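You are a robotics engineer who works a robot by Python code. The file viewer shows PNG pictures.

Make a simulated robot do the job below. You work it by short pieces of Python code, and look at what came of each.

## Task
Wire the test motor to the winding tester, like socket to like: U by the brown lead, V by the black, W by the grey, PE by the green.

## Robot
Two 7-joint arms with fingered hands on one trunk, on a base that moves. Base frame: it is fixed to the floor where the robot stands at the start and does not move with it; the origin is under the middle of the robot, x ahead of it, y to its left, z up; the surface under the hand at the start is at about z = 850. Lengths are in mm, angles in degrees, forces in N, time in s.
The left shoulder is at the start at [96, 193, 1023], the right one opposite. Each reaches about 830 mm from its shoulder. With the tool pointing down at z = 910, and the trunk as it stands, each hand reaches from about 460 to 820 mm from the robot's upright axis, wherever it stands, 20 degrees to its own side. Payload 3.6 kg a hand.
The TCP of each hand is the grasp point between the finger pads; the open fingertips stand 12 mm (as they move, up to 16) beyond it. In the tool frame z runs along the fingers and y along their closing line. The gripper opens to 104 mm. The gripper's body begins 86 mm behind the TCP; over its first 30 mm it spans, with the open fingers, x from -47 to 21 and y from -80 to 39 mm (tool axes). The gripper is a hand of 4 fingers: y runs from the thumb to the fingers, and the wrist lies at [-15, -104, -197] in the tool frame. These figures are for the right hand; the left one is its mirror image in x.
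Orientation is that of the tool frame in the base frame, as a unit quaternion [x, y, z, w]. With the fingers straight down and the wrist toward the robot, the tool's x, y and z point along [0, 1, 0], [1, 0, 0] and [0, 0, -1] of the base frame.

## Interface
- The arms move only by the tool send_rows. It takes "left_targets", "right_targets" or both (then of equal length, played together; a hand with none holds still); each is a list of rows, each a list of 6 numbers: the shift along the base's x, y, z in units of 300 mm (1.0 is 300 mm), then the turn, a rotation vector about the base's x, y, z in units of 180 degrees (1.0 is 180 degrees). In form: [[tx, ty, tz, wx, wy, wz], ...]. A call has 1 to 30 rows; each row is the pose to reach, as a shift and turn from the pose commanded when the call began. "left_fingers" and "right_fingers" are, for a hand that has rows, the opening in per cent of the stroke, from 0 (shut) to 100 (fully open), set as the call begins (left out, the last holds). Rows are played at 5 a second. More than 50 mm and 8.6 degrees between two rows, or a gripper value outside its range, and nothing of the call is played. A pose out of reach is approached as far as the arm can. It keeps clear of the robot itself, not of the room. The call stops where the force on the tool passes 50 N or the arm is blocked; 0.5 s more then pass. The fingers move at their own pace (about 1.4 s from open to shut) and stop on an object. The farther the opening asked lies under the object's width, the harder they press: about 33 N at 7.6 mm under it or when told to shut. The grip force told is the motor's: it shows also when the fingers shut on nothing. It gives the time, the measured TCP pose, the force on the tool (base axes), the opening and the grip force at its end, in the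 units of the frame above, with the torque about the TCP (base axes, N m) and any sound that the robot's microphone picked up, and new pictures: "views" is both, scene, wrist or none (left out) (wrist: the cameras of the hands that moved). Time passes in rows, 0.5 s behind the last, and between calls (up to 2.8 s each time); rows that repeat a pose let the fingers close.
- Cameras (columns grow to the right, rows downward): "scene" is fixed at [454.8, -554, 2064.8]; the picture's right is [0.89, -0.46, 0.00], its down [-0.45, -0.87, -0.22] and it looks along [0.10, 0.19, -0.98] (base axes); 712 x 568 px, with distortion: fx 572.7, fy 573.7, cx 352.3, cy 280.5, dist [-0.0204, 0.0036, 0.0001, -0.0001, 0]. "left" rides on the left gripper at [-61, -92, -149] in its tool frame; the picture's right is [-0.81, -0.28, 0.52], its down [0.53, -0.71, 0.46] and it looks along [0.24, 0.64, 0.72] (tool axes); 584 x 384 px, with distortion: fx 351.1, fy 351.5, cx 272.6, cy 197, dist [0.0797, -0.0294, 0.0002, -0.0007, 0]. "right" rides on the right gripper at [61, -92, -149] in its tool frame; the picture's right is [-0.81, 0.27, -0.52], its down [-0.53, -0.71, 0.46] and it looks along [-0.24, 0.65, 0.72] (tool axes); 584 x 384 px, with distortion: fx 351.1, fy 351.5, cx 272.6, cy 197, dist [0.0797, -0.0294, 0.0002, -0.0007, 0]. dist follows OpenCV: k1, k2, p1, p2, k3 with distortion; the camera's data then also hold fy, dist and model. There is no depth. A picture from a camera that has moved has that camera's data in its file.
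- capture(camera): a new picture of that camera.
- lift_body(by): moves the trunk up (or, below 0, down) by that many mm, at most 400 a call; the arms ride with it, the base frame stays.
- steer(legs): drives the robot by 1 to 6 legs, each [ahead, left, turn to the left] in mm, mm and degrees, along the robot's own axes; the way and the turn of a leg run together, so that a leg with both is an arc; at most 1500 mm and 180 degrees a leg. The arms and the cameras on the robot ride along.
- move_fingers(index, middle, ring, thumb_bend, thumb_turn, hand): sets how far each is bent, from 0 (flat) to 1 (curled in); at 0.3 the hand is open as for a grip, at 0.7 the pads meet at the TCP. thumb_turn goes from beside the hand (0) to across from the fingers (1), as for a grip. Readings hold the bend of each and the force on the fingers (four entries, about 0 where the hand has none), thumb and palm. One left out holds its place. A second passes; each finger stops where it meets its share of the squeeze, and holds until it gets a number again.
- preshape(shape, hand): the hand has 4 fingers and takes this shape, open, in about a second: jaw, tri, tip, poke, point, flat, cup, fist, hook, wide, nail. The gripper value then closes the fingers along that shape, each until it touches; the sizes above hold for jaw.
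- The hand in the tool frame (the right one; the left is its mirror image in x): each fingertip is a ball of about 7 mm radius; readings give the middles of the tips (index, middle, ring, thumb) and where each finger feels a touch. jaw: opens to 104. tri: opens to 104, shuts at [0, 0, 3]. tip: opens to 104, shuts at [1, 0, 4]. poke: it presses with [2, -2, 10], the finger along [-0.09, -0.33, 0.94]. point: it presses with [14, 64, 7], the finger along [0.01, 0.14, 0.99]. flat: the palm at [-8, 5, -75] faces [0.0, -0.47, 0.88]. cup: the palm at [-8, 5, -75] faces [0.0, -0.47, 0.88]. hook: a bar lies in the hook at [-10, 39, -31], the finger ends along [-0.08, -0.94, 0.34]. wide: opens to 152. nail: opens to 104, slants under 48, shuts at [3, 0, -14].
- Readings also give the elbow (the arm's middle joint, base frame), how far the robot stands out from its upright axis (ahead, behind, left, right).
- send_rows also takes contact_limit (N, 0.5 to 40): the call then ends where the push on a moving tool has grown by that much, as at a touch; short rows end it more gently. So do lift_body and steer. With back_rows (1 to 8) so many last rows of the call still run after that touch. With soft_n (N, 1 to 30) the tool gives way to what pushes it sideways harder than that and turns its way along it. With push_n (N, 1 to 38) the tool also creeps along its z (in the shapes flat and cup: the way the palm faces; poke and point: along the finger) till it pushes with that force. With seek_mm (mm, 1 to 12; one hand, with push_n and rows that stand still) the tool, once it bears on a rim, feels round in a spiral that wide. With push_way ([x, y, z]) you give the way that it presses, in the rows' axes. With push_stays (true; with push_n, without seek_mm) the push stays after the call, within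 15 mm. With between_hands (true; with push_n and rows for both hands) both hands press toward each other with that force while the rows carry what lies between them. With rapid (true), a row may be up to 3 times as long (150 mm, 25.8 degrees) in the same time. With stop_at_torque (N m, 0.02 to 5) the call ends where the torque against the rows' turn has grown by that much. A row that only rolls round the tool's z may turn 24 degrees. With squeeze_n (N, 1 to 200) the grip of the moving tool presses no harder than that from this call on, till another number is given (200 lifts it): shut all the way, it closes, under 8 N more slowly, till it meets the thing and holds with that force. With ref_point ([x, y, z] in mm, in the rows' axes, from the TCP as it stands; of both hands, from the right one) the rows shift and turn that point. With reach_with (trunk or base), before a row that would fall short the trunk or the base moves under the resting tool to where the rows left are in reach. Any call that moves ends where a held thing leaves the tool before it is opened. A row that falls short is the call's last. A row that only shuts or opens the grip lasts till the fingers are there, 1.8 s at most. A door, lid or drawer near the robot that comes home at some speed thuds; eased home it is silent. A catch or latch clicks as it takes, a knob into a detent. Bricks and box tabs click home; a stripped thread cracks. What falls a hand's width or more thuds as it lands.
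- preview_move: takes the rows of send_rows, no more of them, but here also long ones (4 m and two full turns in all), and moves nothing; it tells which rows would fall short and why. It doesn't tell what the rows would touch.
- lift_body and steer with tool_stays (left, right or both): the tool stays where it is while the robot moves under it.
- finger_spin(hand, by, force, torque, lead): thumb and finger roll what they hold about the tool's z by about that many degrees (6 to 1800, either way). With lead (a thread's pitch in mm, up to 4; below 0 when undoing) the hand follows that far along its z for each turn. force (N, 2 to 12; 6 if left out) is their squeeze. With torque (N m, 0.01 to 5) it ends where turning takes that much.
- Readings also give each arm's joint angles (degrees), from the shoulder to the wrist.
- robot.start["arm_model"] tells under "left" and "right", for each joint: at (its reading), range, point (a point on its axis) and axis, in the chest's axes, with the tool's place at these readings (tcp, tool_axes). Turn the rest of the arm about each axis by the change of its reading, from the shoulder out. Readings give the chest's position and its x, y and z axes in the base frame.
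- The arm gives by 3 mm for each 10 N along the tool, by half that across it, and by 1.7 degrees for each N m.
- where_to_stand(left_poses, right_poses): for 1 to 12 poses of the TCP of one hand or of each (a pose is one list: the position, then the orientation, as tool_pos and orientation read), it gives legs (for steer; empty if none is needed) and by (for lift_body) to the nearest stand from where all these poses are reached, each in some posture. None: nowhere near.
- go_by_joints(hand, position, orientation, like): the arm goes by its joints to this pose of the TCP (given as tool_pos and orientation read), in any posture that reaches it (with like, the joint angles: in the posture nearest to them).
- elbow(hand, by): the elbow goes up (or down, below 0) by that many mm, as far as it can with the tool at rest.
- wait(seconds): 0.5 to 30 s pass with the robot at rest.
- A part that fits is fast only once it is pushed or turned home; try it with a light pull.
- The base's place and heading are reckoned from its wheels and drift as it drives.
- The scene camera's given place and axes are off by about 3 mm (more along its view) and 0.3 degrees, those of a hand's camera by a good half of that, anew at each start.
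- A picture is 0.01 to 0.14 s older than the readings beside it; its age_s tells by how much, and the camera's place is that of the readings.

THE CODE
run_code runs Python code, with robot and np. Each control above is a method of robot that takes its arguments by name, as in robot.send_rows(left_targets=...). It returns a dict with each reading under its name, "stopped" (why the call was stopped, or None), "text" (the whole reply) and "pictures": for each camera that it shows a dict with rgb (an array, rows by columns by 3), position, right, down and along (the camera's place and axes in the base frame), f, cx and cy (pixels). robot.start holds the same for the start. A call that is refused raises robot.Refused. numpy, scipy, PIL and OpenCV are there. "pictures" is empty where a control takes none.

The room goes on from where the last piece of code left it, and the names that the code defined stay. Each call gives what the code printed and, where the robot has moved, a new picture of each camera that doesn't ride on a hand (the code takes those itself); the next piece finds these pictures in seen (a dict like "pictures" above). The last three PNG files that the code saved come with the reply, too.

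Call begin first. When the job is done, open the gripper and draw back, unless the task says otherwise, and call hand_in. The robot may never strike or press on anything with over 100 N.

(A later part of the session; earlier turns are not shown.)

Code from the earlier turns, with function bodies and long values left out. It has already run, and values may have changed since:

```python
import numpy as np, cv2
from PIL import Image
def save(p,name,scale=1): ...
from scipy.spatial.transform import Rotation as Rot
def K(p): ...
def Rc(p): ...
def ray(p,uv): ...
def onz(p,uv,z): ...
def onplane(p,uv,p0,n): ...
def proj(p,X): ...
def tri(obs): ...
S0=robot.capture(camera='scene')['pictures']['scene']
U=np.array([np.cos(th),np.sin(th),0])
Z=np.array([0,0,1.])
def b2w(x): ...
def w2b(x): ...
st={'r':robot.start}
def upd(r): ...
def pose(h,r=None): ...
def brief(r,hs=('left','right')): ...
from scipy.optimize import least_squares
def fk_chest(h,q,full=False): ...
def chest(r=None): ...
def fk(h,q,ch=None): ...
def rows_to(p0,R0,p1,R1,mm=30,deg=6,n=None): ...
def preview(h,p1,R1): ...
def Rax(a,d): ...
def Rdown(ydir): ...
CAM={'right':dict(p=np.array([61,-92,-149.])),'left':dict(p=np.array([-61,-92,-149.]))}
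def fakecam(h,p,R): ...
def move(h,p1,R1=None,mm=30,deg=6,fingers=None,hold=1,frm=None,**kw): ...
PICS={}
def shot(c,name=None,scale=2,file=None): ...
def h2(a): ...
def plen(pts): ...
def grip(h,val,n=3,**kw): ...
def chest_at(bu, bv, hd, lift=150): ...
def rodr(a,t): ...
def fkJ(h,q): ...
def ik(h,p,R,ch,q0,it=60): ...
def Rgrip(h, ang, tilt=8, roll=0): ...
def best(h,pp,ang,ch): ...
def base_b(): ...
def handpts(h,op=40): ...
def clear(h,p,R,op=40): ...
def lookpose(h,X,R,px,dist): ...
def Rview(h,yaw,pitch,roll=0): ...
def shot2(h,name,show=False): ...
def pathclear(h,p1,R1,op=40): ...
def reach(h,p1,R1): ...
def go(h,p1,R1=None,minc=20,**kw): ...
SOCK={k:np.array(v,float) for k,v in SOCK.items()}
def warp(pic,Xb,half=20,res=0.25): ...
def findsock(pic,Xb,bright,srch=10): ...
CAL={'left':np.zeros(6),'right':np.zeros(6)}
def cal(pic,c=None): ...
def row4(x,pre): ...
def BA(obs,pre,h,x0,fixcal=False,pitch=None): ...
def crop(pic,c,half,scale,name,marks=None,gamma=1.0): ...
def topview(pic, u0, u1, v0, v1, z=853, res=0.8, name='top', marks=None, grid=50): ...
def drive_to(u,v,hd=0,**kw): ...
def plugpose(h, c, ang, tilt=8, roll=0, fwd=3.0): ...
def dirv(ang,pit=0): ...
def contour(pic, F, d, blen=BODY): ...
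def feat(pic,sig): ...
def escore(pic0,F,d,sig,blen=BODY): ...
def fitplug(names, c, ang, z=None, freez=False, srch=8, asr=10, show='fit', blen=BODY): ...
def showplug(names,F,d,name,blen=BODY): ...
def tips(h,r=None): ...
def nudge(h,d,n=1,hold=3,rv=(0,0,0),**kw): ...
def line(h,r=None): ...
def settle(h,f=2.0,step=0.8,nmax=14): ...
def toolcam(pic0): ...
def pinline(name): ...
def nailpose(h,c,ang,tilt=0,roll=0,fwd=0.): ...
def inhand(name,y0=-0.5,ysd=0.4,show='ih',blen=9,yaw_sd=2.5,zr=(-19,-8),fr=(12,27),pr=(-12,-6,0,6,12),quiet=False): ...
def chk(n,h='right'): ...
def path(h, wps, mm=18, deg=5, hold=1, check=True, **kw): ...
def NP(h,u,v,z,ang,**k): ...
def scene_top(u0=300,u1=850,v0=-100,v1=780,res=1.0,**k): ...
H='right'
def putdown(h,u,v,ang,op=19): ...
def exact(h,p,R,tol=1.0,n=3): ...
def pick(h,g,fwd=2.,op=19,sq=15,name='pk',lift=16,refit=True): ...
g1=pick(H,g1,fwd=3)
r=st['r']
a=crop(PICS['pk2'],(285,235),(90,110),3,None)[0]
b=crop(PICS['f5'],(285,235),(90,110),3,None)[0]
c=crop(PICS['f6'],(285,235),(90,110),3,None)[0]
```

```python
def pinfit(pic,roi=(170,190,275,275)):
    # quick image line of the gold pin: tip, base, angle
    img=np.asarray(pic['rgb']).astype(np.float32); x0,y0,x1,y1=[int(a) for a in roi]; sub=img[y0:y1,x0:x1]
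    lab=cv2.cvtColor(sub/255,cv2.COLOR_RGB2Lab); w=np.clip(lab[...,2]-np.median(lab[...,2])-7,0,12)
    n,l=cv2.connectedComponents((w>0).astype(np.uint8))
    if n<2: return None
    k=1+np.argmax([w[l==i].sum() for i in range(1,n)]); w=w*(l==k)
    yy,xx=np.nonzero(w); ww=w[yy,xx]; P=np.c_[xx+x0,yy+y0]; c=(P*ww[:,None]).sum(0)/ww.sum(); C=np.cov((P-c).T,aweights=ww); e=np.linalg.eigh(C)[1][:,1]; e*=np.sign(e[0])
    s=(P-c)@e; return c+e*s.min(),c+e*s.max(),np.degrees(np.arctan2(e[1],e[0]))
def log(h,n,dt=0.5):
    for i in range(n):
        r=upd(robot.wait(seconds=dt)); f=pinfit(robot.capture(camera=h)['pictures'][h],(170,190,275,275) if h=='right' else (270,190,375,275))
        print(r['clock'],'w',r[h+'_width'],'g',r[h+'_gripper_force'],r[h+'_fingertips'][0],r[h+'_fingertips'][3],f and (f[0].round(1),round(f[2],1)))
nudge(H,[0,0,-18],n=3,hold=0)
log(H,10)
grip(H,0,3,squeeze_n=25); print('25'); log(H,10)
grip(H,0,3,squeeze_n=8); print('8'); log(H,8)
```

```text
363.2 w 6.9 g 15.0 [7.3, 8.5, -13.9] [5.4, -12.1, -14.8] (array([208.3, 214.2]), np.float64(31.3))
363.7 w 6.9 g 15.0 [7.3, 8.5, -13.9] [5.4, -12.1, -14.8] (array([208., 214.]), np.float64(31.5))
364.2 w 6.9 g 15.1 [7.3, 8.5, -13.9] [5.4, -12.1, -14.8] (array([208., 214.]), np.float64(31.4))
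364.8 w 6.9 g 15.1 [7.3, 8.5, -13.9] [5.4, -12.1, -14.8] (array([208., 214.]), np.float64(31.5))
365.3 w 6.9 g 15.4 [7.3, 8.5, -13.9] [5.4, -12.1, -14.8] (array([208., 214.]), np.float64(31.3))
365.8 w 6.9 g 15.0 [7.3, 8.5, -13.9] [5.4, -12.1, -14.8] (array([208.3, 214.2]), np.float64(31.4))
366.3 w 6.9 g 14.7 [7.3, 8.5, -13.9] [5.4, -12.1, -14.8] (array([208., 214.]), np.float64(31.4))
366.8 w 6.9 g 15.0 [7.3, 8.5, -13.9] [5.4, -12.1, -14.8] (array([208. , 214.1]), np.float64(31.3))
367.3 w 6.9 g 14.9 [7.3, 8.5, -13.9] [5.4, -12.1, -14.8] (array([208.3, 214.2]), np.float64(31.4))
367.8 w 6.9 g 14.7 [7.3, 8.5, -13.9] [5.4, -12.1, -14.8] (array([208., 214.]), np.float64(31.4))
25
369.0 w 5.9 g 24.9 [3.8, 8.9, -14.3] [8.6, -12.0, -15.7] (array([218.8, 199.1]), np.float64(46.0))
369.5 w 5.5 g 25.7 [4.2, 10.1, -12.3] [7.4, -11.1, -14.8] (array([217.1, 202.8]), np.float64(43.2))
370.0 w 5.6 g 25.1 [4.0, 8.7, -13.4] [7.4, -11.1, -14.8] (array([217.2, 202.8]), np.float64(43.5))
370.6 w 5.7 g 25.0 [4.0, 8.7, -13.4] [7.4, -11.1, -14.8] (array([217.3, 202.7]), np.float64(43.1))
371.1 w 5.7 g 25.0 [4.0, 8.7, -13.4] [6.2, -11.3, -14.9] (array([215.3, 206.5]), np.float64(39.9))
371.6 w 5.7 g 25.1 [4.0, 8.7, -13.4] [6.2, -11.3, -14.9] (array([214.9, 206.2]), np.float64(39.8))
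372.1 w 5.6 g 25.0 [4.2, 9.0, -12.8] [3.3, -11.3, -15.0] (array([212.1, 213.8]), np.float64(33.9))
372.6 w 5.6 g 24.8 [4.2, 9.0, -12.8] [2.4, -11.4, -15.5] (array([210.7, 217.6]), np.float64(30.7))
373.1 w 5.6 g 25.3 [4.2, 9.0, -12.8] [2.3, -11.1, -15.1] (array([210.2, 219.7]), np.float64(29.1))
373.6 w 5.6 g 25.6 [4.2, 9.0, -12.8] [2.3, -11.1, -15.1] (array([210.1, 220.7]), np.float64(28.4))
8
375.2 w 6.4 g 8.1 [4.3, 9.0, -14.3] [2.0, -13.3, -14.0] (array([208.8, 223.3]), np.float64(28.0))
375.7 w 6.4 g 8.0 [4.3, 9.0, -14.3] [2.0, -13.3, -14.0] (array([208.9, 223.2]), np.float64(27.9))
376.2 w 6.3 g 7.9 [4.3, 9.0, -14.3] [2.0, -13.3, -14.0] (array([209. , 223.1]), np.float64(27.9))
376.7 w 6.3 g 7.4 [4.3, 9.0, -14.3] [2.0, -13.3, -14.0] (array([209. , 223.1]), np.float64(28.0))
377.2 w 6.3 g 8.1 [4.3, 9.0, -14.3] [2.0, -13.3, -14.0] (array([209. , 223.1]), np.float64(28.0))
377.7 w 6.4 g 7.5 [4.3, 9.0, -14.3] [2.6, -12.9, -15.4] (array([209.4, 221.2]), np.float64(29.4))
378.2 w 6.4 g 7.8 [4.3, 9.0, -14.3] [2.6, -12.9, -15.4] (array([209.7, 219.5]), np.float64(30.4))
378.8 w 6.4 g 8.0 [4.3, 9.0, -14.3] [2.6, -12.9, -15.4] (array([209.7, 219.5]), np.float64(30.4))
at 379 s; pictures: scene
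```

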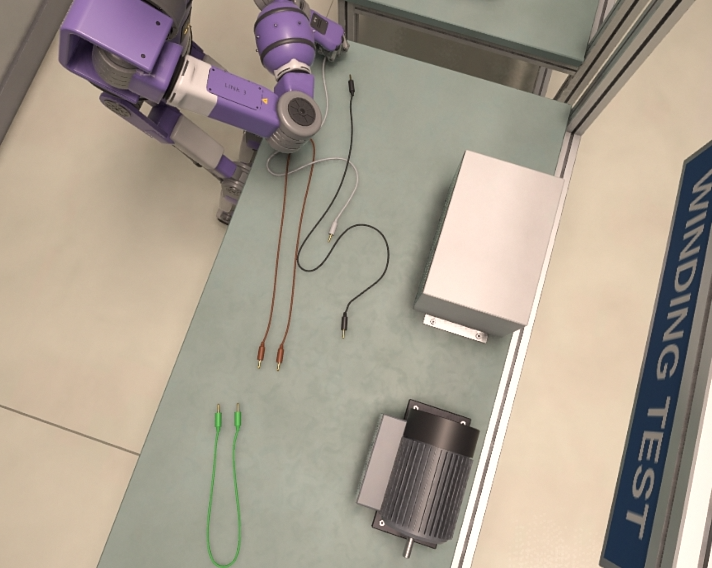

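```python
putdown(H,412,695,95)
r=upd(robot.elbow(hand=H,by=80))
path(H,[NP(H,540,600,980,70)],mm=30,deg=7)
TC=b2w([774,322,900])
views=[(0,20,0,(150,190),270),(-40,5,0,(170,140),250)]
for i,(yaw,pit,rol,px,ds) in enumerate(views):
    R=Rview('right',yaw,pit,rol); p=lookpose('right',TC,R,px,ds)
    if go('right',p,R): shot2('right',f'Rt{i}',show=(i==0)); print(i,st['r']['right_joint angles'])
scene_top();
```

```text
p [414.48 693.71 844.4 ] F [0.14 0.28 1.9 ] w 7.2 g 8.4 ff [8.0, 0.0, 0.0, 0.0, 8.4, 0.0] 
p [413.56 693.06 842.8 ] F [ 0.43 -0.14  0.7 ] w 20.6 g 0.1 ff [0.2, 0.0, 0.1, 0.0, 0.0, 0.0] 
!! err [ 2.78  0.41 -1.5 ]
!! move right stopped None err [-3.25 -0.14  0.61] 0.3
0 [122.4, 70.9, -116.6, 109.8, -155.7, 37.5, -101.2]
1 [121.3, 48.7, -112.6, 108.3, -133.8, 82.2, -71.2]
at 398 s; pictures: scene, Rt0.png, top.png
```

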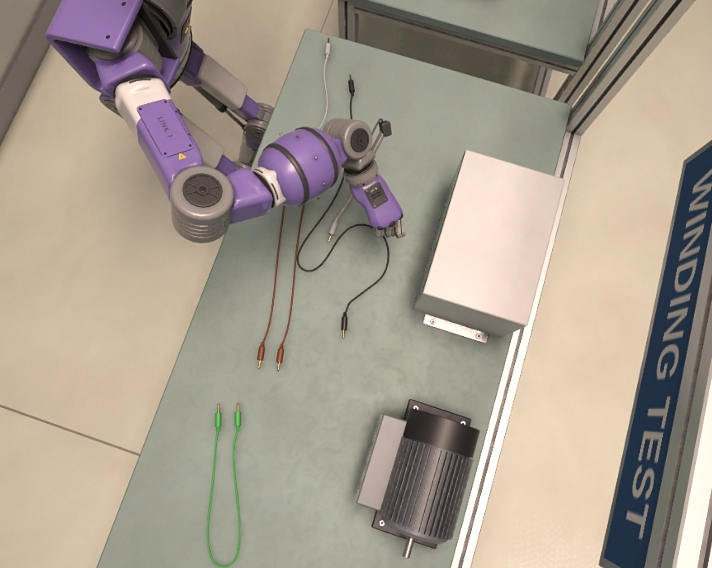

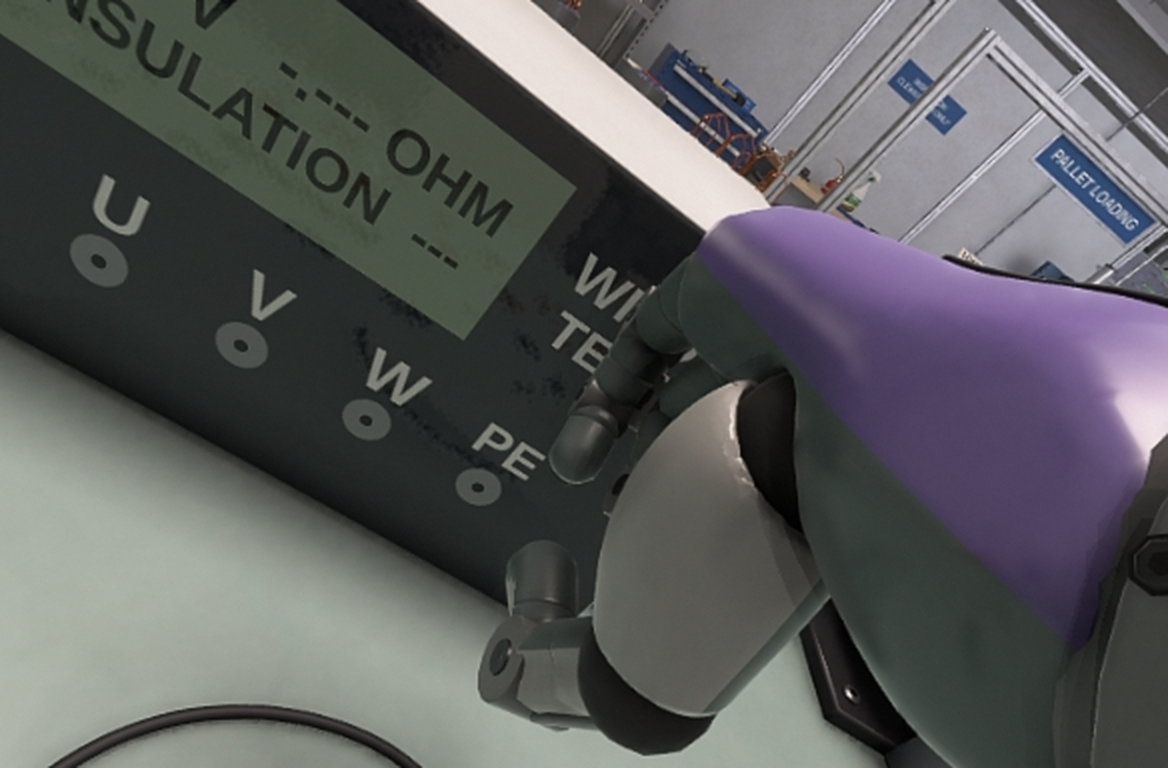

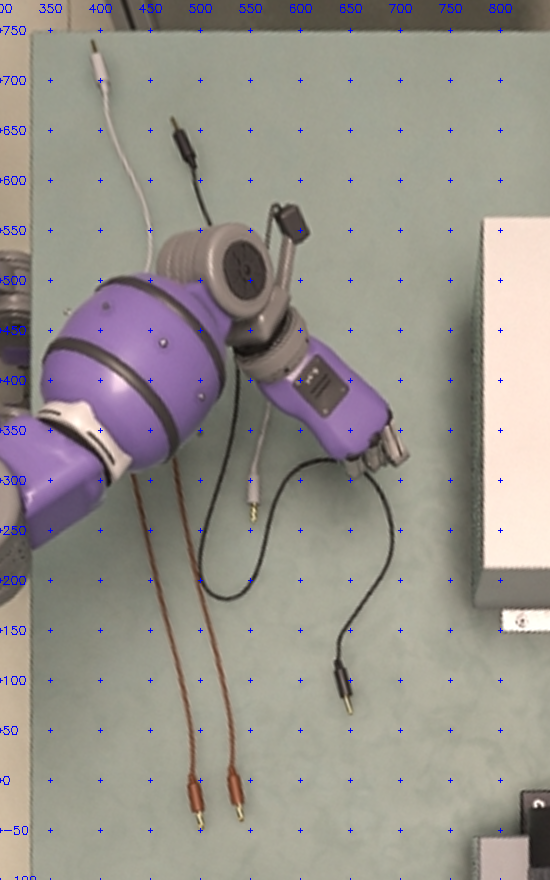

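```python
def locate(pre,names,keys=None,srch=14,th=0.75,pitch=None,verbose=False):
    obs=[]
    for n in names:
        for k in (keys or [k for k in SOCK if k[0]==pre]):
            f=findsock(cal(PICS[n]),SOCK[k],pre=='t',srch)
            if f is None: continue
            if verbose: print(n,k,f[1],round(float(f[2]),2),f[3])
            if f[2]>th: obs.append((n,k,f[0]))
    nm=sorted(set(o[0] for o in obs)); pitch={'t':49.7,'m':38.3}[pre]
    x0=np.r_[np.mean([SOCK[k] for k in SOCK if k[0]==pre],0),0]
    def res(x):
        S=row4(np.r_[x[:4],pitch],pre); out=[]
        for n,k,uv in obs:
            e=x[4+6*nm.index(n):10+6*nm.index(n)]
            out+=list((proj(cal(PICS[n],CAL[PICS[n]['hand']]+e),b2w(S[k]))[0]-uv)/0.15)
        out+=list((x[4:].reshape(-1,6)/[.8,.8,.8,.12,.12,.12]).ravel()); out.append(x[3]/1.0)
        return np.array(out)
    s=least_squares(res,np.r_[x0,np.zeros(6*len(nm))],loss='soft_l1',f_scale=2); sd=np.sqrt(np.diag(np.linalg.inv(s.jac.T@s.jac)))
    print('row',s.x[:4],'sd',sd[:4],'cost',round(2*s.cost,1),'n',len(obs)*2)
    SOCK.update(row4(np.r_[s.x[:4],pitch],pre)); return s.x
for k in SOCK: SOCK[k]=SOCK[k]+[5,-6,0]
x=locate('t',['Rt0','Rt1'],verbose=True)
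x=locate('t',['Rt0','Rt1','a5','a7','d2','d4','f4','b1'],srch=6); print(x[4:].reshape(-1,6)); print(SOCK)
print('tester top',w2b(onplane(cal(PICS['b4']),h2((927,36)),b2w(SOCK['tU']),U)))
```

```text
Rt0 tU [779.13 396.29 897.43] 0.97 [9.27 2.45 0.56]
Rt0 tV [779.1  344.92 897.32] 0.97 [9.29 2.44 0.6 ]
Rt0 tW [779.06 293.63 897.2 ] 0.98 [9.3  2.38 0.66]
Rt0 tPE [779.02 242.23 897.08] 0.97 [9.33 2.42 0.68]
Rt1 tU [779.13 395.09 895.23] 0.97 [9.38 2.43 0.55]
Rt1 tV [779.1  343.2  895.21] 0.97 [9.39 2.45 0.61]
Rt1 tW [779.06 291.43 895.21] 0.97 [9.4  2.43 0.77]
Rt1 tPE [779.02 239.58 895.19] 0.98 [9.39 2.41 0.93]
row [772.25 320.34 902.79  -0.09] sd [0.66 0.74 0.71 0.12] cost 5.0 n 16
row [773.22 321.56 903.14  -0.23] sd [0.45 0.56 0.42 0.06] cost 22.3 n 64
[[-1.41 -1.76  0.37  0.1  -0.06  0.05]
 [ 0.08 -0.58 -0.22 -0.03  0.02  0.13]
 [ 0.44 -0.02  0.04 -0.02 -0.03  0.04]
 [ 0.11 -0.57 -0.26  0.05 -0.01  0.02]
 [-0.   -0.01  0.2  -0.01 -0.08  0.  ]
 [ 0.32  0.33  0.21 -0.11 -0.09  0.07]
 [ 0.31  0.81  0.5  -0.13 -0.08  0.03]
 [ 0.15  0.61  0.26 -0.06  0.04 -0.02]]
{'tU': array([773.52, 396.11, 903.14]), 'tV': array([773.32, 346.41, 903.14]), 'tW': array([773.12, 296.71, 903.14]), 'tPE': array([772.92, 247.01, 903.14]), 'mPE': array([777.03, -85.77, 900.77]), 'mW': array([ 776.97, -124.05,  900.77]), 'mU': array([ 776.91, -162.33,  900.77]), 'mV': array([ 776.85, -200.6 ,  900.77])}
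tester top [ 773.52  471.57 1031.38]
at 398 s; pictures: none, as the robot has not moved
```

```python
for n in ('t1','t2','m1','m2','g1','g2'): PICS[n]['hand']='right'
print('t2',w2b(onplane(cal(PICS['t2']),h2((630,229)),b2w([772,0,0]),U)),w2b(onplane(cal(PICS['t2']),h2((430,475)),b2w([772,0,0]),U)))
print('Rt0',w2b(onplane(cal(PICS['Rt0']),h2((560,118)),b2w([773,0,0]),U)),w2b(onplane(cal(PICS['Rt0']),h2((250,462)),b2w([773,0,0]),U)))
print('Lt2',w2b(onplane(cal(PICS['Lt2']),h2((660,140)),b2w([774,0,0]),U)),w2b(onplane(cal(PICS['Lt2']),h2((590,686)),b2w([774,0,0]),U)))
for a,b in [((411,29),None)]: pass
print('motor base corner',w2b(tri([(cal(PICS['m1']),h2((104,217))),(cal(PICS['m2']),h2((117,236)))])[0]))
print('box rear top',w2b(tri([(cal(PICS['m1']),h2((259,122))),(cal(PICS['m2']),h2((328,98)))])[0]))
for z in (980,1000,1020,1040): print(z,w2b(onz(S0,h2((808,876)),z)),w2b(onz(S0,h2((946,914)),z)))
print('fin top',[w2b(onplane(cal(PICS['m1']),h2((411,29)),b2w([u,0,0]),U)) for u in (860,880,900)])
```

```text
t2 [ 772.    176.13 1029.4 ] [772.   175.91 857.07]
Rt0 [ 773.    298.63 1029.94] [773.   320.55 855.71]
Lt2 [ 774.    317.17 1027.09] [774.   467.23 850.97]
motor base corner [819.25  -7.64 858.1 ]
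box rear top [820.02 -53.75 950.28]
980 [820.42 -86.63 980.  ] [949.82 -79.98 980.  ]
1000 [ 818.46  -86.21 1000.  ] [ 945.47  -79.68 1000.  ]
1020 [ 816.49  -85.79 1020.  ] [ 941.12  -79.39 1020.  ]
1040 [ 814.53  -85.37 1040.  ] [ 936.77  -79.09 1040.  ]
fin top [array([ 860.  ,  -86.03, 1018.83]), array([ 880.  ,  -82.58, 1014.75]), array([ 900.  ,  -79.14, 1010.66])]
at 398 s; pictures: none, as the robot has not moved
```

```python
OBST=[((332,1100),(-560,750),(0,851)),((772,975),(172,472),(0,1030)),((771,822),(-225,-52),(0,950)),((815,950),(-290,-25),(0,1020)),((395,1000),(845,2200),(0,900))]
def handpts(h,op=13):
    s=1 if h=='right' else -1; g=op/2+6
    P=[([3,g,-14],7),([6,g+16,-30],8),([12,g+25,-52],9),([3,-g,-14],8),([3,-g-24,-22],10),([14,35,-78],11),([-30,35,-75],15),([-8,-3,-55],9),([-25,-5,-62],9),([0,-45,-75],22),([-12,-10,-100],34),([-12,-50,-140],40),([-15,-104,-197],52),([63,-98,-157],20),([30,-110,-175],12)]
    return [(np.array([s*a[0],a[1],a[2]],float),b) for a,b in P]
def armpts(h,p,R,el):
    w=p+R@np.array([-15 if h=='right' else 15,-104,-197.]); return [(p+R@a,b) for a,b in handpts(h)]+[(w+(el-w)*t,62) for t in (.25,.5,.75,1.)]
def gap(A,Bs): return min(np.linalg.norm(a-b)-ra-rb for a,ra in A for b,rb in Bs)
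def losgap(o,X,A):
    d=X-o; L=np.linalg.norm(d); d/=L
    return min(np.linalg.norm((a-o)-d*np.clip((a-o)@d,0,L))-ra for a,ra in A)
def findwatch(hw,hi,X,pi_,Ri,q0,ch=None,azr=(35,70),elr=(8,35),side=None,N=400,seed=0,dr=(230,340)):
    ch=ch or chest(); rng=np.random.default_rng(seed); s=1 if hw=='left' else -1; side=side or s
    qi,e,mg,eli=ik(hi,pi_,Ri,ch,[115,25,-110,60,-115*s,89*s,-48 if hi=='right' else 135]); print('worker',qi,round(e),round(mg),w2b(eli),clear(hi,pi_,Ri))
    A=armpts(hi,pi_,Ri,eli); out=[]
    for i in range(N*15):
        az=rng.uniform(*azr); el=rng.uniform(*elr); D=rng.uniform(*dr); px=np.array([rng.uniform(330,520),rng.uniform(70,300)])
        if hw=='right': px[0]=545-px[0]
        w=b2w([np.cos(np.radians(az))*np.cos(np.radians(el)),-side*np.sin(np.radians(az))*np.cos(np.radians(el)),-np.sin(np.radians(el))])
        rt=ray(fakecam(hw,np.zeros(3),np.eye(3)),px)
        R=Rot.align_vectors([w,-Z],[rt,[0,0,1.]],weights=[1e6,1])[0].as_matrix(); R=Rax(w,rng.uniform(-50,50))@R
        o=X-w*D; p=o-R@CAM[hw]['p']; c=clear(hw,p,R)[0]
        if c<35 or losgap(o,X,A)<6: continue
        if gap([(p+R@a,b) for a,b in handpts(hw)],A)<45: continue
        q,e,mg,elw=ik(hw,p,R,ch,q0,it=35)
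        if e>1 or mg<10: continue
        g=gap(armpts(hw,p,R,elw),A)
        if g<45: continue
        out.append((min(g,70)/70+min(c,60)/60+min(mg,30)/30-D/120,p,R,q,(round(az),round(el),round(D),px.round(),round(g),c,round(mg))))
        if len(out)>=N//8: break
    out.sort(key=lambda a:-a[0])
    for a in out[:5]: print(w2b(a[1]),a[3].round(),a[4])
    return out
X=b2w(SOCK['tV']); pi_,Ri=nailpose('right',SOCK['tV']-[38,0,0],0,10,25,3)
W=findwatch('left','right',X,pi_,Ri,st['r']['left_joint angles'])
print(clear('right',*nailpose('right',SOCK['tV']-[14,0,0],0,10,25,3)))
```

```text
worker [ 110.09   36.19  -99.4    74.65 -106.7    77.34  -46.48] 0 38 [ 441.84  209.78 1173.49] (np.float64(23.6), (2, 1))
[739.97 508.42 897.92] [ 86.  27. -83.  86.  17. -34. 120.] (56, 28, 290, array([508., 258.]), 121, np.float64(45.4), 50)
[712.42 532.95 925.26] [ 98.  31. -90.  93.  42. -42. 100.] (56, 34, 321, array([505., 190.]), 144, np.float64(71.2), 51)
[813.93 554.84 936.42] [ 104.   25. -102.   66.   31.    1.   54.] (67, 19, 315, array([520.,  88.]), 161, np.float64(55.2), 45)
[725.05 553.71 941.37] [ 87.  33. -94. 102. -34. -51.  93.] (43, 9, 321, array([515.,  99.]), 138, np.float64(56.5), 42)
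[761.33 540.28 949.81] [102.  29. -91.  87.  31. -34.  72.] (54, 31, 311, array([519., 148.]), 145, np.float64(51.4), 52)
(np.float64(-0.4), (2, 1))
at 398 s; pictures: none, as the robot has not moved
```

```python
def pick(h,g,fwd=2.,op=19,sq=15,name='pk',lift=16,refit=True,tilt=0):
    p,R=nailpose(h,g[:3],g[3],fwd=fwd,tilt=tilt)
    r=path(h,[(p+[0,0,13],R)],hold=3,mm=15)
    if r is None: return None
    if refit:
        shot2(h,name+'0'); g=fitplug([name+'0'],g,g[3],srch=2,asr=0,blen=14,show=None)
        p,R=nailpose(h,g[:3],g[3],fwd=fwd,tilt=tilt)
    move(h,p+[0,0,12],R,mm=4,hold=2); exact(h,p+[0,0,12],R)
    r=move(h,p+[0,0,3],R,mm=4,hold=2,contact_limit=4)
    r=settle(h,1.5,step=1.0,nmax=8); line(h); print('   tipz',tips(h)[[0,3],2],r.get(h+'_touch'),'off',R.T@(pose(h)[0]-p))
    if tips(h)[[0,3],2].max()>861.5: print('tips too high'); shot2(h,name+'1',True); return None
    shot2(h,name+'1')
    r=grip(h,0,10,squeeze_n=5,push_n=3,push_way=[0,0,-1])
    r=nudge(h,[0,0,lift],n=2,hold=1); line(h)
    if r[h+'_width']<3: print('nothing held'); return None
    r=grip(h,0,6,squeeze_n=sq); line(h); print('   ',r.get(h+'_touch'))
    shot2(h,name+'2'); return g
path(H,[NP(H,560,520,960,60)],mm=30,deg=7); r=upd(robot.elbow(hand=H,by=50))
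r=path(H,[NP(H,505,600,900,110,tilt=8)],mm=30,deg=7); brief(st['r'],[H])
if r: shot2(H,'f7',True); k1=fitplug(['f7'],(489,634),112,asr=15,show=None)
```

```text
t 403.0 stopped None base [479.1, 316.1, -45.7] chest [513.0, 283.6, 1206.2]
  right uvz [505.47 598.83 888.6 ] F [ 0.42  0.29 -0.8 ] w 20.9 g 0.1 q [124.0, 21.9, -123.8, 128.7, -146.8, 60.1, -67.5] elb [ 471.91  279.62 1224.1 ]
plug [493.28 628.23 857.   113.75] score 3.57
at 404 s; pictures: scene, f7.png
```

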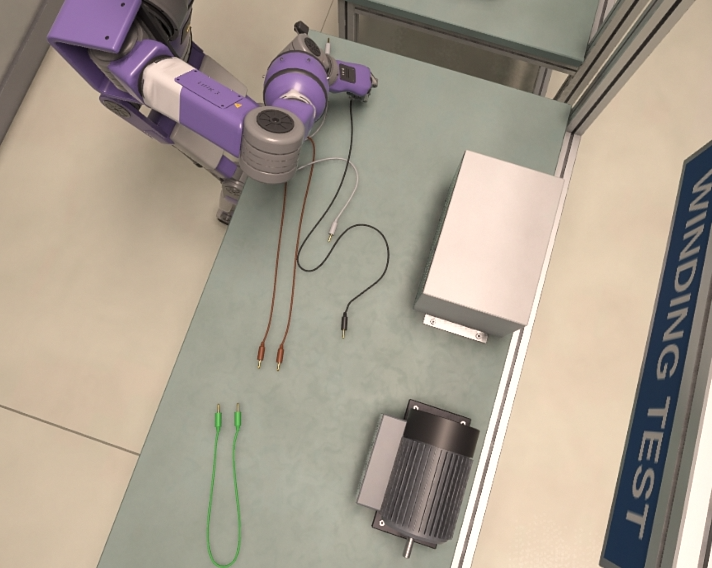

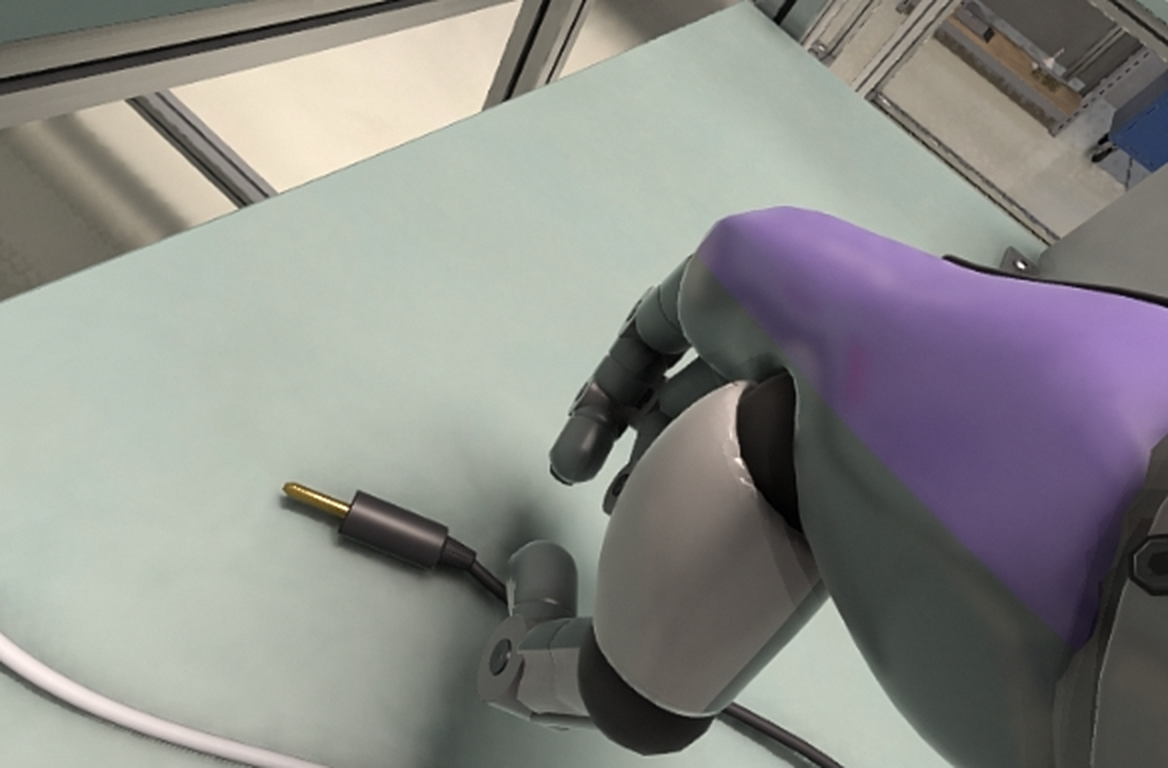

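```python
k1=pick(H,k1,fwd=4,tilt=12,sq=15); brief(st['r'],[H])
if k1 is not None:
    log(H,6,1.0); shot2(H,'pk3'); inhand('pk3',pr=(0,6,12,18,24))
```

```text
plug [492.75 627.48 857.   113.1 ] score 3.61
p [493.44 624.25 843.5 ] F [0.35 0.22 1.7 ] w 20.9 g 0.0 ff [0.9, 0.0, 0.0, 0.0, 1.0, 0.1] 
   tipz [857.79 859.37] [[0.8, 17.7, -6.3], None, None, [-1.7, -19.7, -8.0]] off [ 0.34 -0.64  0.36]
p [493.37 623.05 856.6 ] F [-0.57  0.14  0.2 ] w 8.0 g 3.0 ff [2.6, 0.0, 0.1, 0.1, 2.6, 0.1] 
p [493.3  622.98 856.5 ] F [ 0.85  0.29 -0.1 ] w 6.8 g 6.9 ff [6.3, 0.1, 0.0, 0.0, 6.3, 0.0] 
    [[3.4, 5.4, -12.9], None, None, [2.3, -8.3, -13.9]]
t 419.2 stopped None base [479.1, 316.1, -45.7] chest [511.3, 284.4, 1209.8]
  right uvz [493.3  622.98 856.5 ] F [-0.35 -0.5  -0.8 ] w 6.8 g 6.4 q [115.5, 20.7, -123.2, 124.7, -154.3, 57.3, -67.7] elb [ 474.2   284.38 1188.2 ]
420.2 w 6.8 g 7.1 [3.6, 9.5, -12.7] [1.6, -13.4, -15.0] (array([206.2, 227.6]), np.float64(23.9))
421.2 w 6.8 g 7.0 [3.6, 9.5, -12.7] [1.6, -13.4, -15.0] (array([206.2, 227.6]), np.float64(23.8))
422.2 w 6.8 g 6.7 [3.6, 9.5, -12.7] [1.6, -13.4, -15.0] (array([206.2, 227.6]), np.float64(23.9))
423.2 w 6.9 g 7.1 [3.6, 9.5, -12.7] [3.8, -12.4, -15.0] (array([206.3, 225.4]), np.float64(25.4))
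424.2 w 6.9 g 6.8 [3.6, 9.5, -12.7] [3.8, -12.1, -14.5] (array([207.1, 223.7]), np.float64(26.7))
425.2 w 6.9 g 6.9 [3.6, 9.5, -12.7] [3.8, -12.1, -14.5] (array([206.7, 223.5]), np.float64(26.7))
pk3 front,y,z,yaw,pitch [ 17.2   -0.48 -10.61   1.46  11.21] tip [37.71  0.42 -3.67] sc 4.07 px [241.55 240.61 207.35 223.86] ang 26.1
at 426 s; pictures: scene, ih.png
```

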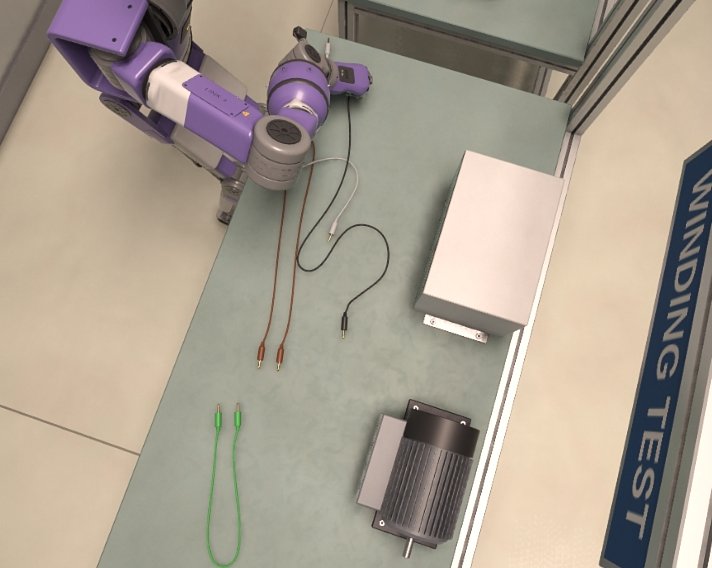

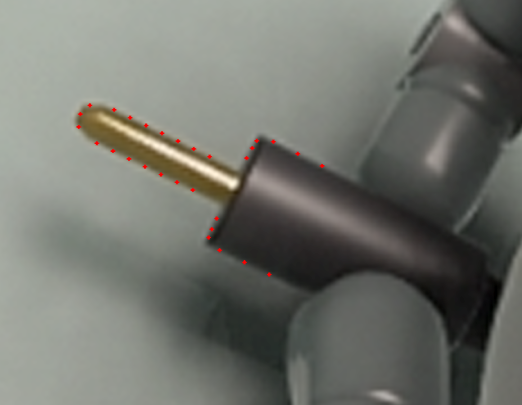

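```python
r=grip(H,0,8,squeeze_n=18); line(H); log(H,5,1.0); shot2(H,'pk3'); inhand('pk3',pr=(0,6,12,18,24))
```

```text
p [493.3  622.98 856.4 ] F [-0.5   0.35  0.4 ] w 6.9 g 7.9 ff [6.9, 0.1, 0.1, 0.0, 6.9, 0.0] 
428.4 w 6.9 g 8.4 [3.2, 10.1, -12.6] [3.5, -14.0, -14.7] (array([206.9, 225.3]), np.float64(25.3))
429.4 w 6.9 g 8.3 [3.2, 10.1, -12.6] [3.5, -14.0, -14.7] (array([206.8, 225.2]), np.float64(25.3))
430.4 w 6.9 g 8.1 [3.2, 10.1, -12.6] [3.5, -14.0, -14.7] (array([206.8, 225.2]), np.float64(25.4))
431.4 w 6.9 g 8.3 [3.2, 10.1, -12.6] [3.5, -14.0, -14.7] (array([206.9, 225.2]), np.float64(25.4))
432.4 w 6.5 g 7.8 [4.8, 8.5, -14.5] [2.4, -12.7, -14.5] (array([203.9, 231.4]), np.float64(20.4))
pk3 front,y,z,yaw,pitch [17.16 -0.54 -9.73 -0.11 19.67] tip [36.28 -0.61  2.27] sc 4.04 px [239.34 244.62 204.37 231.74] ang 20.2
at 433 s; pictures: scene, ih.png
```

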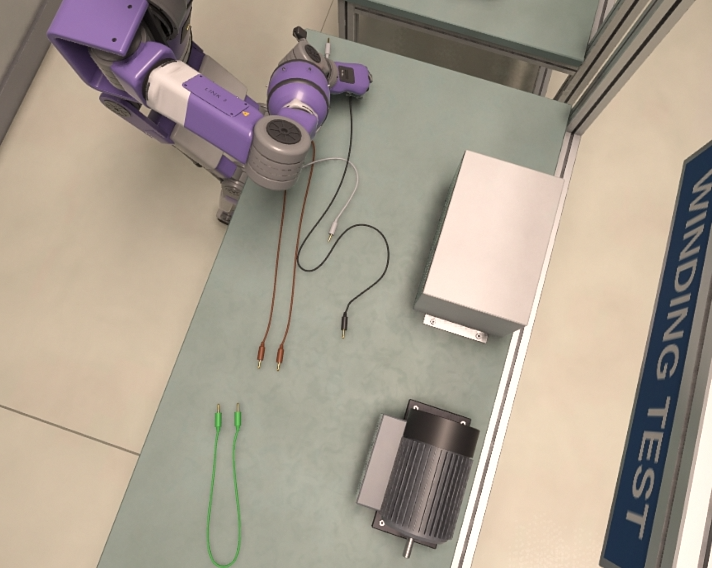

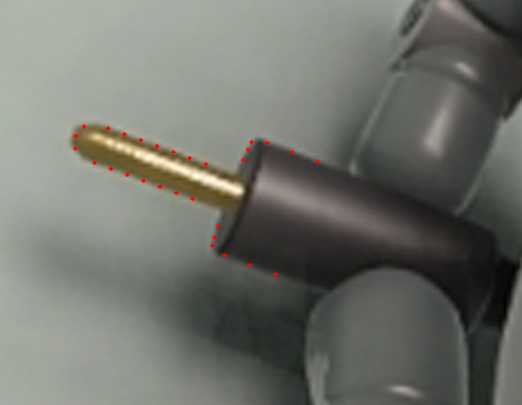

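```python
def release_down(h,op=19):
    r=nudge(h,[0,0,-(tips(h)[[0,3],2].min()-861)],n=3,hold=1); r=settle(h,1.0,step=1.2,nmax=6); line(h)
    nudge(h,[0,0,1.0],hold=0); r=grip(h,op,7); nudge(h,[0,0,20],n=3,hold=1)
release_down(H)
path(H,[NP(H,500,610,885,112)],hold=2); shot2(H,'f7'); k1=fitplug(['f7'],(493,628),113,asr=15,show=None)
k1=pick(H,k1,fwd=1,tilt=0,sq=20)
if k1 is not None:
    log(H,6,1.0); shot2(H,'pk3'); inhand('pk3')
```

```text
p [492.17 623.11 842.  ] F [-0.14 -0.43  3.  ] w 7.1 g 17.8 ff [15.6, 0.0, 0.0, 0.0, 15.0, 0.0] 
plug [489.58 628.66 857.   112.96] score 3.1
plug [489.4  627.05 857.   112.43] score 3.1
p [492.73 623.54 843.9 ] F [0.56 0.57 3.1 ] w 19.5 g 0.0 ff [2.5, 0.0, 0.1, 0.1, 0.4, 0.0] 
   tipz [858.32 858.37] [[5.9, 13.1, -7.3], None, None, [1.3, -17.9, -6.7]] off [-1.12  1.75  0.1 ]
p [490.9  623.24 859.5 ] F [ 0.43 -0.28  0.  ] w 8.7 g 4.8 ff [3.8, 0.0, 0.0, 0.1, 3.9, 0.0] 
p [491.04 623.24 859.5 ] F [-0.56 -0.43 -0.5 ] w 6.4 g 19.8 ff [16.9, 0.0, 0.1, 0.0, 16.4, 0.1] 
    [[3.0, 4.9, -12.9], None, None, [3.0, -7.2, -14.6]]
458.5 w 6.2 g 19.6 [3.8, 8.7, -13.8] [3.0, -12.0, -16.2] (array([214.3, 221.5]), np.float64(29.2))
459.5 w 5.9 g 20.2 [3.8, 8.7, -13.8] [2.7, -12.0, -15.2] (array([213., 223.]), np.float64(28.1))
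460.5 w 5.9 g 20.5 [3.8, 8.7, -13.8] [2.7, -12.0, -15.2] (array([213., 223.]), np.float64(28.0))
461.5 w 6.1 g 19.8 [3.8, 8.7, -13.8] [2.7, -12.0, -15.2] (array([213.6, 221.7]), np.float64(29.2))
462.5 w 6.1 g 20.5 [3.8, 8.7, -13.8] [2.7, -12.0, -15.2] (array([213.6, 221.7]), np.float64(29.1))
463.5 w 6.1 g 19.7 [3.8, 8.7, -13.8] [2.7, -12.0, -15.2] (array([213.6, 221.7]), np.float64(29.3))
pk3 front,y,z,yaw,pitch [ 15.09  -0.4  -10.94  -0.47   1.69] tip [36.28 -0.67 -9.95] sc 3.59 px [247.32 240.77 214.2  221.81] ang 29.8
at 464 s; pictures: scene, ih.png
```

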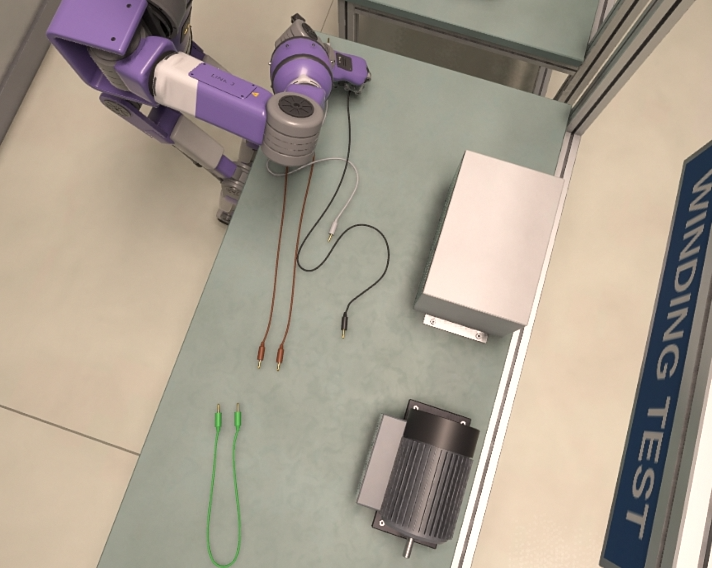

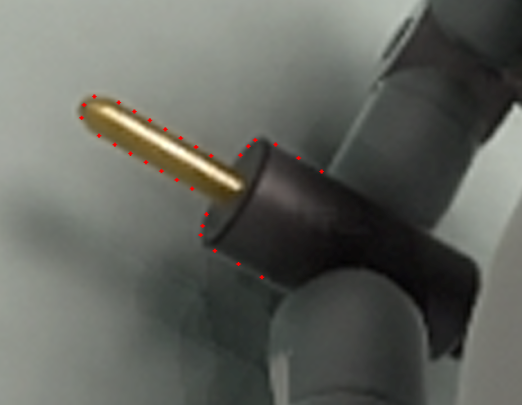

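```python
wps=[NP(H,540,570,950,85,tilt=0),NP(H,590,450,1080,50,tilt=20),NP(H,630,330,1190,20,tilt=40),NP(H,690,260,1215,0,tilt=50)]
print([clear(H,*w) for w in wps])
r=path(H,wps,mm=25,deg=6); line(H); brief(st['r'],[H]); shot2(H,'f8',True)
```

```text
[(np.float64(92.0), (3, 0)), (np.float64(157.6), (1, 1)), (np.float64(202.1), (0, 1)), (np.float64(195.5), (3, 1))]
p [ 698.5   259.82 1203.2 ] F [ 0.28  0.14 -0.2 ] w 5.9 g 19.8 ff [18.5, 0.0, 0.1, 0.0, 17.4, 0.1] 
t 469.4 stopped None base [479.1, 316.2, -45.7] chest [512.0, 283.8, 1210.9]
  right uvz [ 698.5   259.82 1203.2 ] F [ 0.28  0.14 -0.2 ] w 5.9 g 19.8 q [141.1, 53.7, -99.7, 112.3, -131.1, 103.5, -24.5] elb [ 362.4   138.79 1288.4 ]
at 470 s; pictures: scene, f8.png
```

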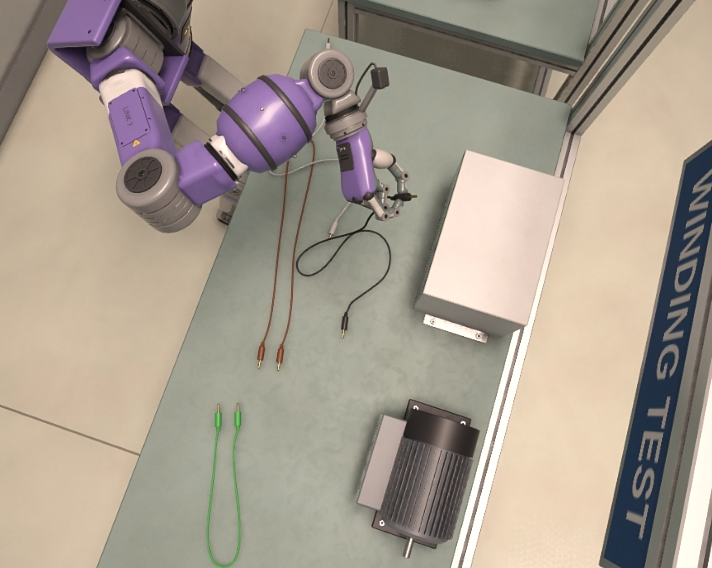

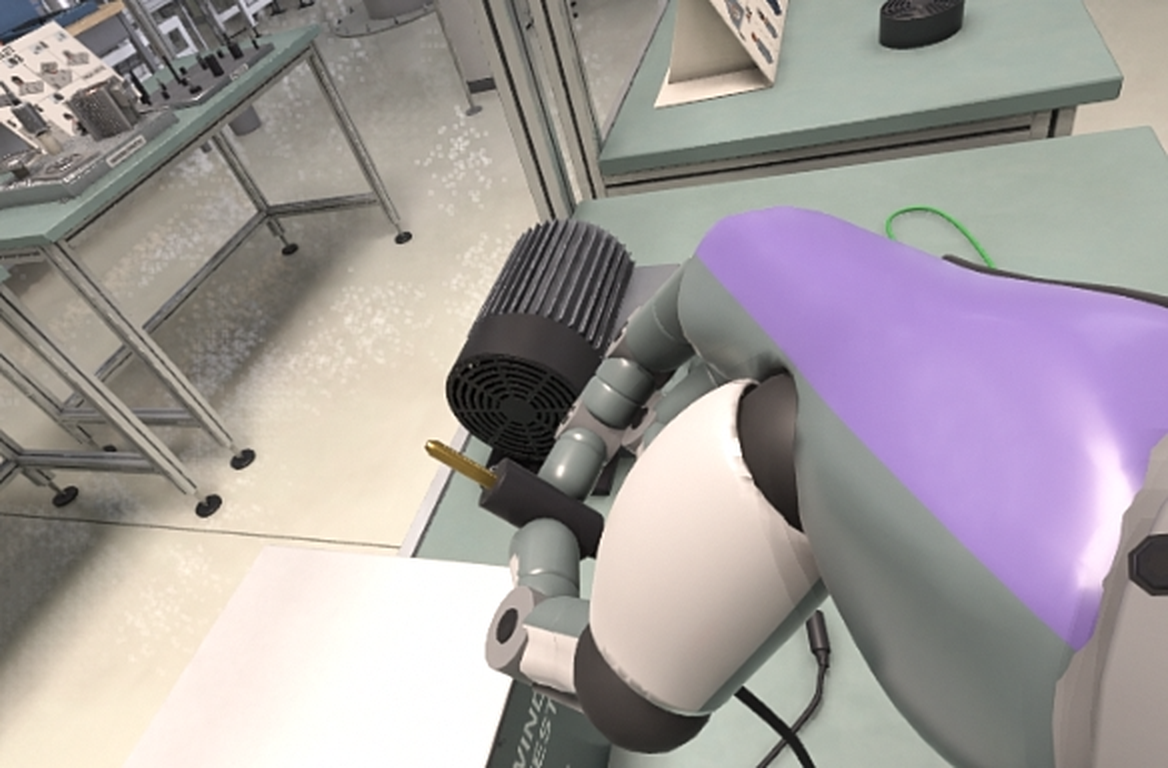

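```python
wps=[NP(H,700,290,1400,0,tilt=75)]
r=path(H,wps,mm=22,deg=6); line(H); brief(st['r'],[H]); scene_top();
```

```text
p [ 711.97  289.07 1395.  ] F [-1.05 -0.93 -0.3 ] w 5.9 g 19.7 ff [18.5, 0.0, 0.0, 0.0, 17.4, 0.0] 
t 472.1 stopped None base [479.1, 316.1, -45.7] chest [511.9, 283.2, 1207.5]
  right uvz [ 711.97  289.07 1395.  ] F [-1.05 -0.93 -0.3 ] w 5.9 g 19.7 q [151.6, 46.7, -92.9, 104.7, -140.3, 102.0, -22.7] elb [ 367.2   163.65 1337.6 ]
at 472 s; pictures: scene, top.png
```

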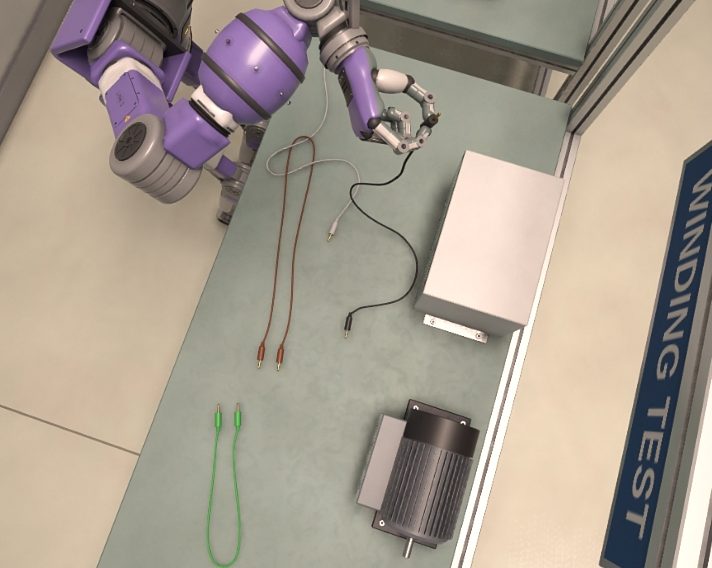

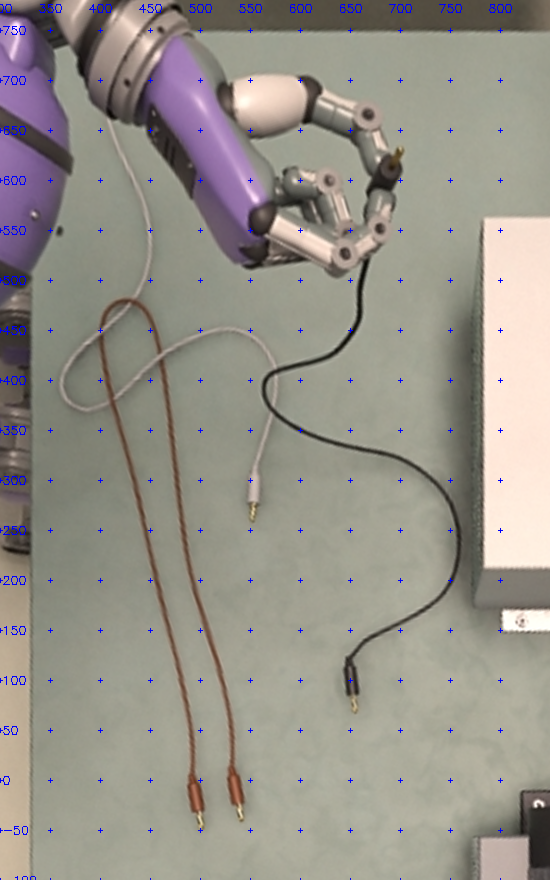

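```python
wps=[NP(H,735,450,1280,15,tilt=60),NP(H,745,600,1130,25,tilt=40),NP(H,740,620,1020,20,tilt=20)]
print([clear(H,*w) for w in wps])
r=path(H,wps,mm=20,deg=6); line(H); brief(st['r'],[H]); scene_top();
```

```text
[(np.float64(245.9), (0, 1)), (np.float64(137.1), (1, 1)), (np.float64(95.7), (2, 1))]
p [ 740.88  622.66 1006.3 ] F [-0.07 -0.07 -0.1 ] w 5.9 g 19.1 ff [19.0, 0.1, 0.1, 0.1, 17.6, 0.1] 
t 479.2 stopped None base [479.1, 316.1, -45.7] chest [511.5, 283.6, 1210.7]
  right uvz [ 740.88  622.66 1006.3 ] F [-0.07 -0.07 -0.1 ] w 5.9 g 19.1 q [118.2, -8.5, -98.7, 56.5, -121.5, 98.4, -40.1] elb [ 481.34  446.72 1211.7 ]
at 479 s; pictures: scene, top.png
```

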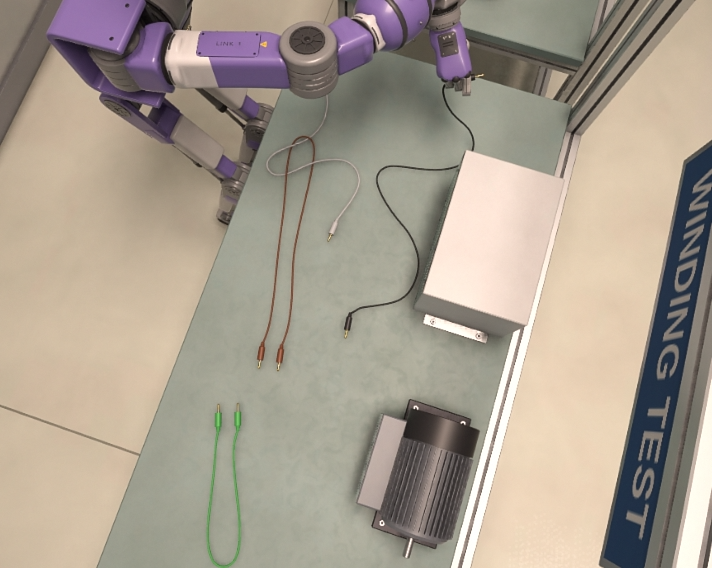

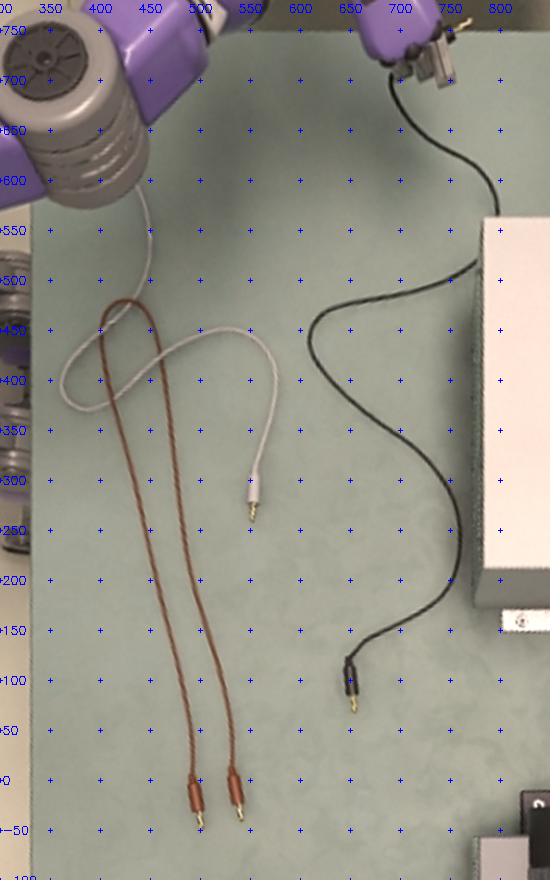

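```python
wps=[NP(H,680,540,990,5,tilt=10),NP(H,670,400,950,0,tilt=3,roll=15),NP(H,690,346,903,0,tilt=3,roll=25)]
print([clear(H,*w) for w in wps])
r=path(H,wps,mm=20,deg=6); line(H); brief(st['r'],[H])
pW,RW=W[1][1],W[1][2]
print(reach('left',b2w([600,700,1020]),RW))
r=go('left',b2w([600,700,1020]),RW)
r=go('left',pW+b2w([-15,15,0]),RW)
brief(st['r']); shot2('left','wL',True); shot2('right','wR',True);
```

```text
[(np.float64(77.7), (2, 1)), (np.float64(80.7), (13, 1)), (np.float64(35.0), (0, 0))]
p [690.57 350.9  891.2 ] F [0.06 1.2  0.  ] w 5.9 g 20.0 ff [18.9, 0.0, 0.0, 0.1, 17.4, 0.0] 
t 483.3 stopped None base [479.1, 316.2, -45.7] chest [511.7, 283.9, 1211.0]
  right uvz [690.57 350.9  891.2 ] F [0.06 1.2  0.  ] w 5.9 g 20.0 q [112.0, 38.8, -101.5, 80.2, -101.2, 82.3, -45.3] elb [ 432.52  197.88 1179.1 ]
(True, 'every row is in reach\nleft fingertips at the last pose, as now bent (base frame): [[930.0, 44.0, 1021.0], [939.0, 56.0, 1010.0], [949.0, 110.0, 1048.0], [903.0, 76.0, 1018.0]]')
t 488.2 stopped None base [479.1, 316.2, -45.7] chest [511.9, 284.0, 1210.9]
  left uvz [698.96 548.19 924.9 ] F [ 0.07 -0.07  0.3 ] w 26.3 g 0.1 q [100.9, 34.9, -94.3, 97.5, 40.8, -40.4, 104.8] elb [ 436.53  913.47 1134.  ]
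  right uvz [690.5  350.82 891.  ] F [0.42 0.43 0.1 ] w 6.3 g 20.4 q [111.7, 38.6, -101.6, 79.9, -101.3, 82.2, -45.3] elb [ 437.23  200.96 1183.3 ]
at 489 s; pictures: scene, wL.png, wR.png
```

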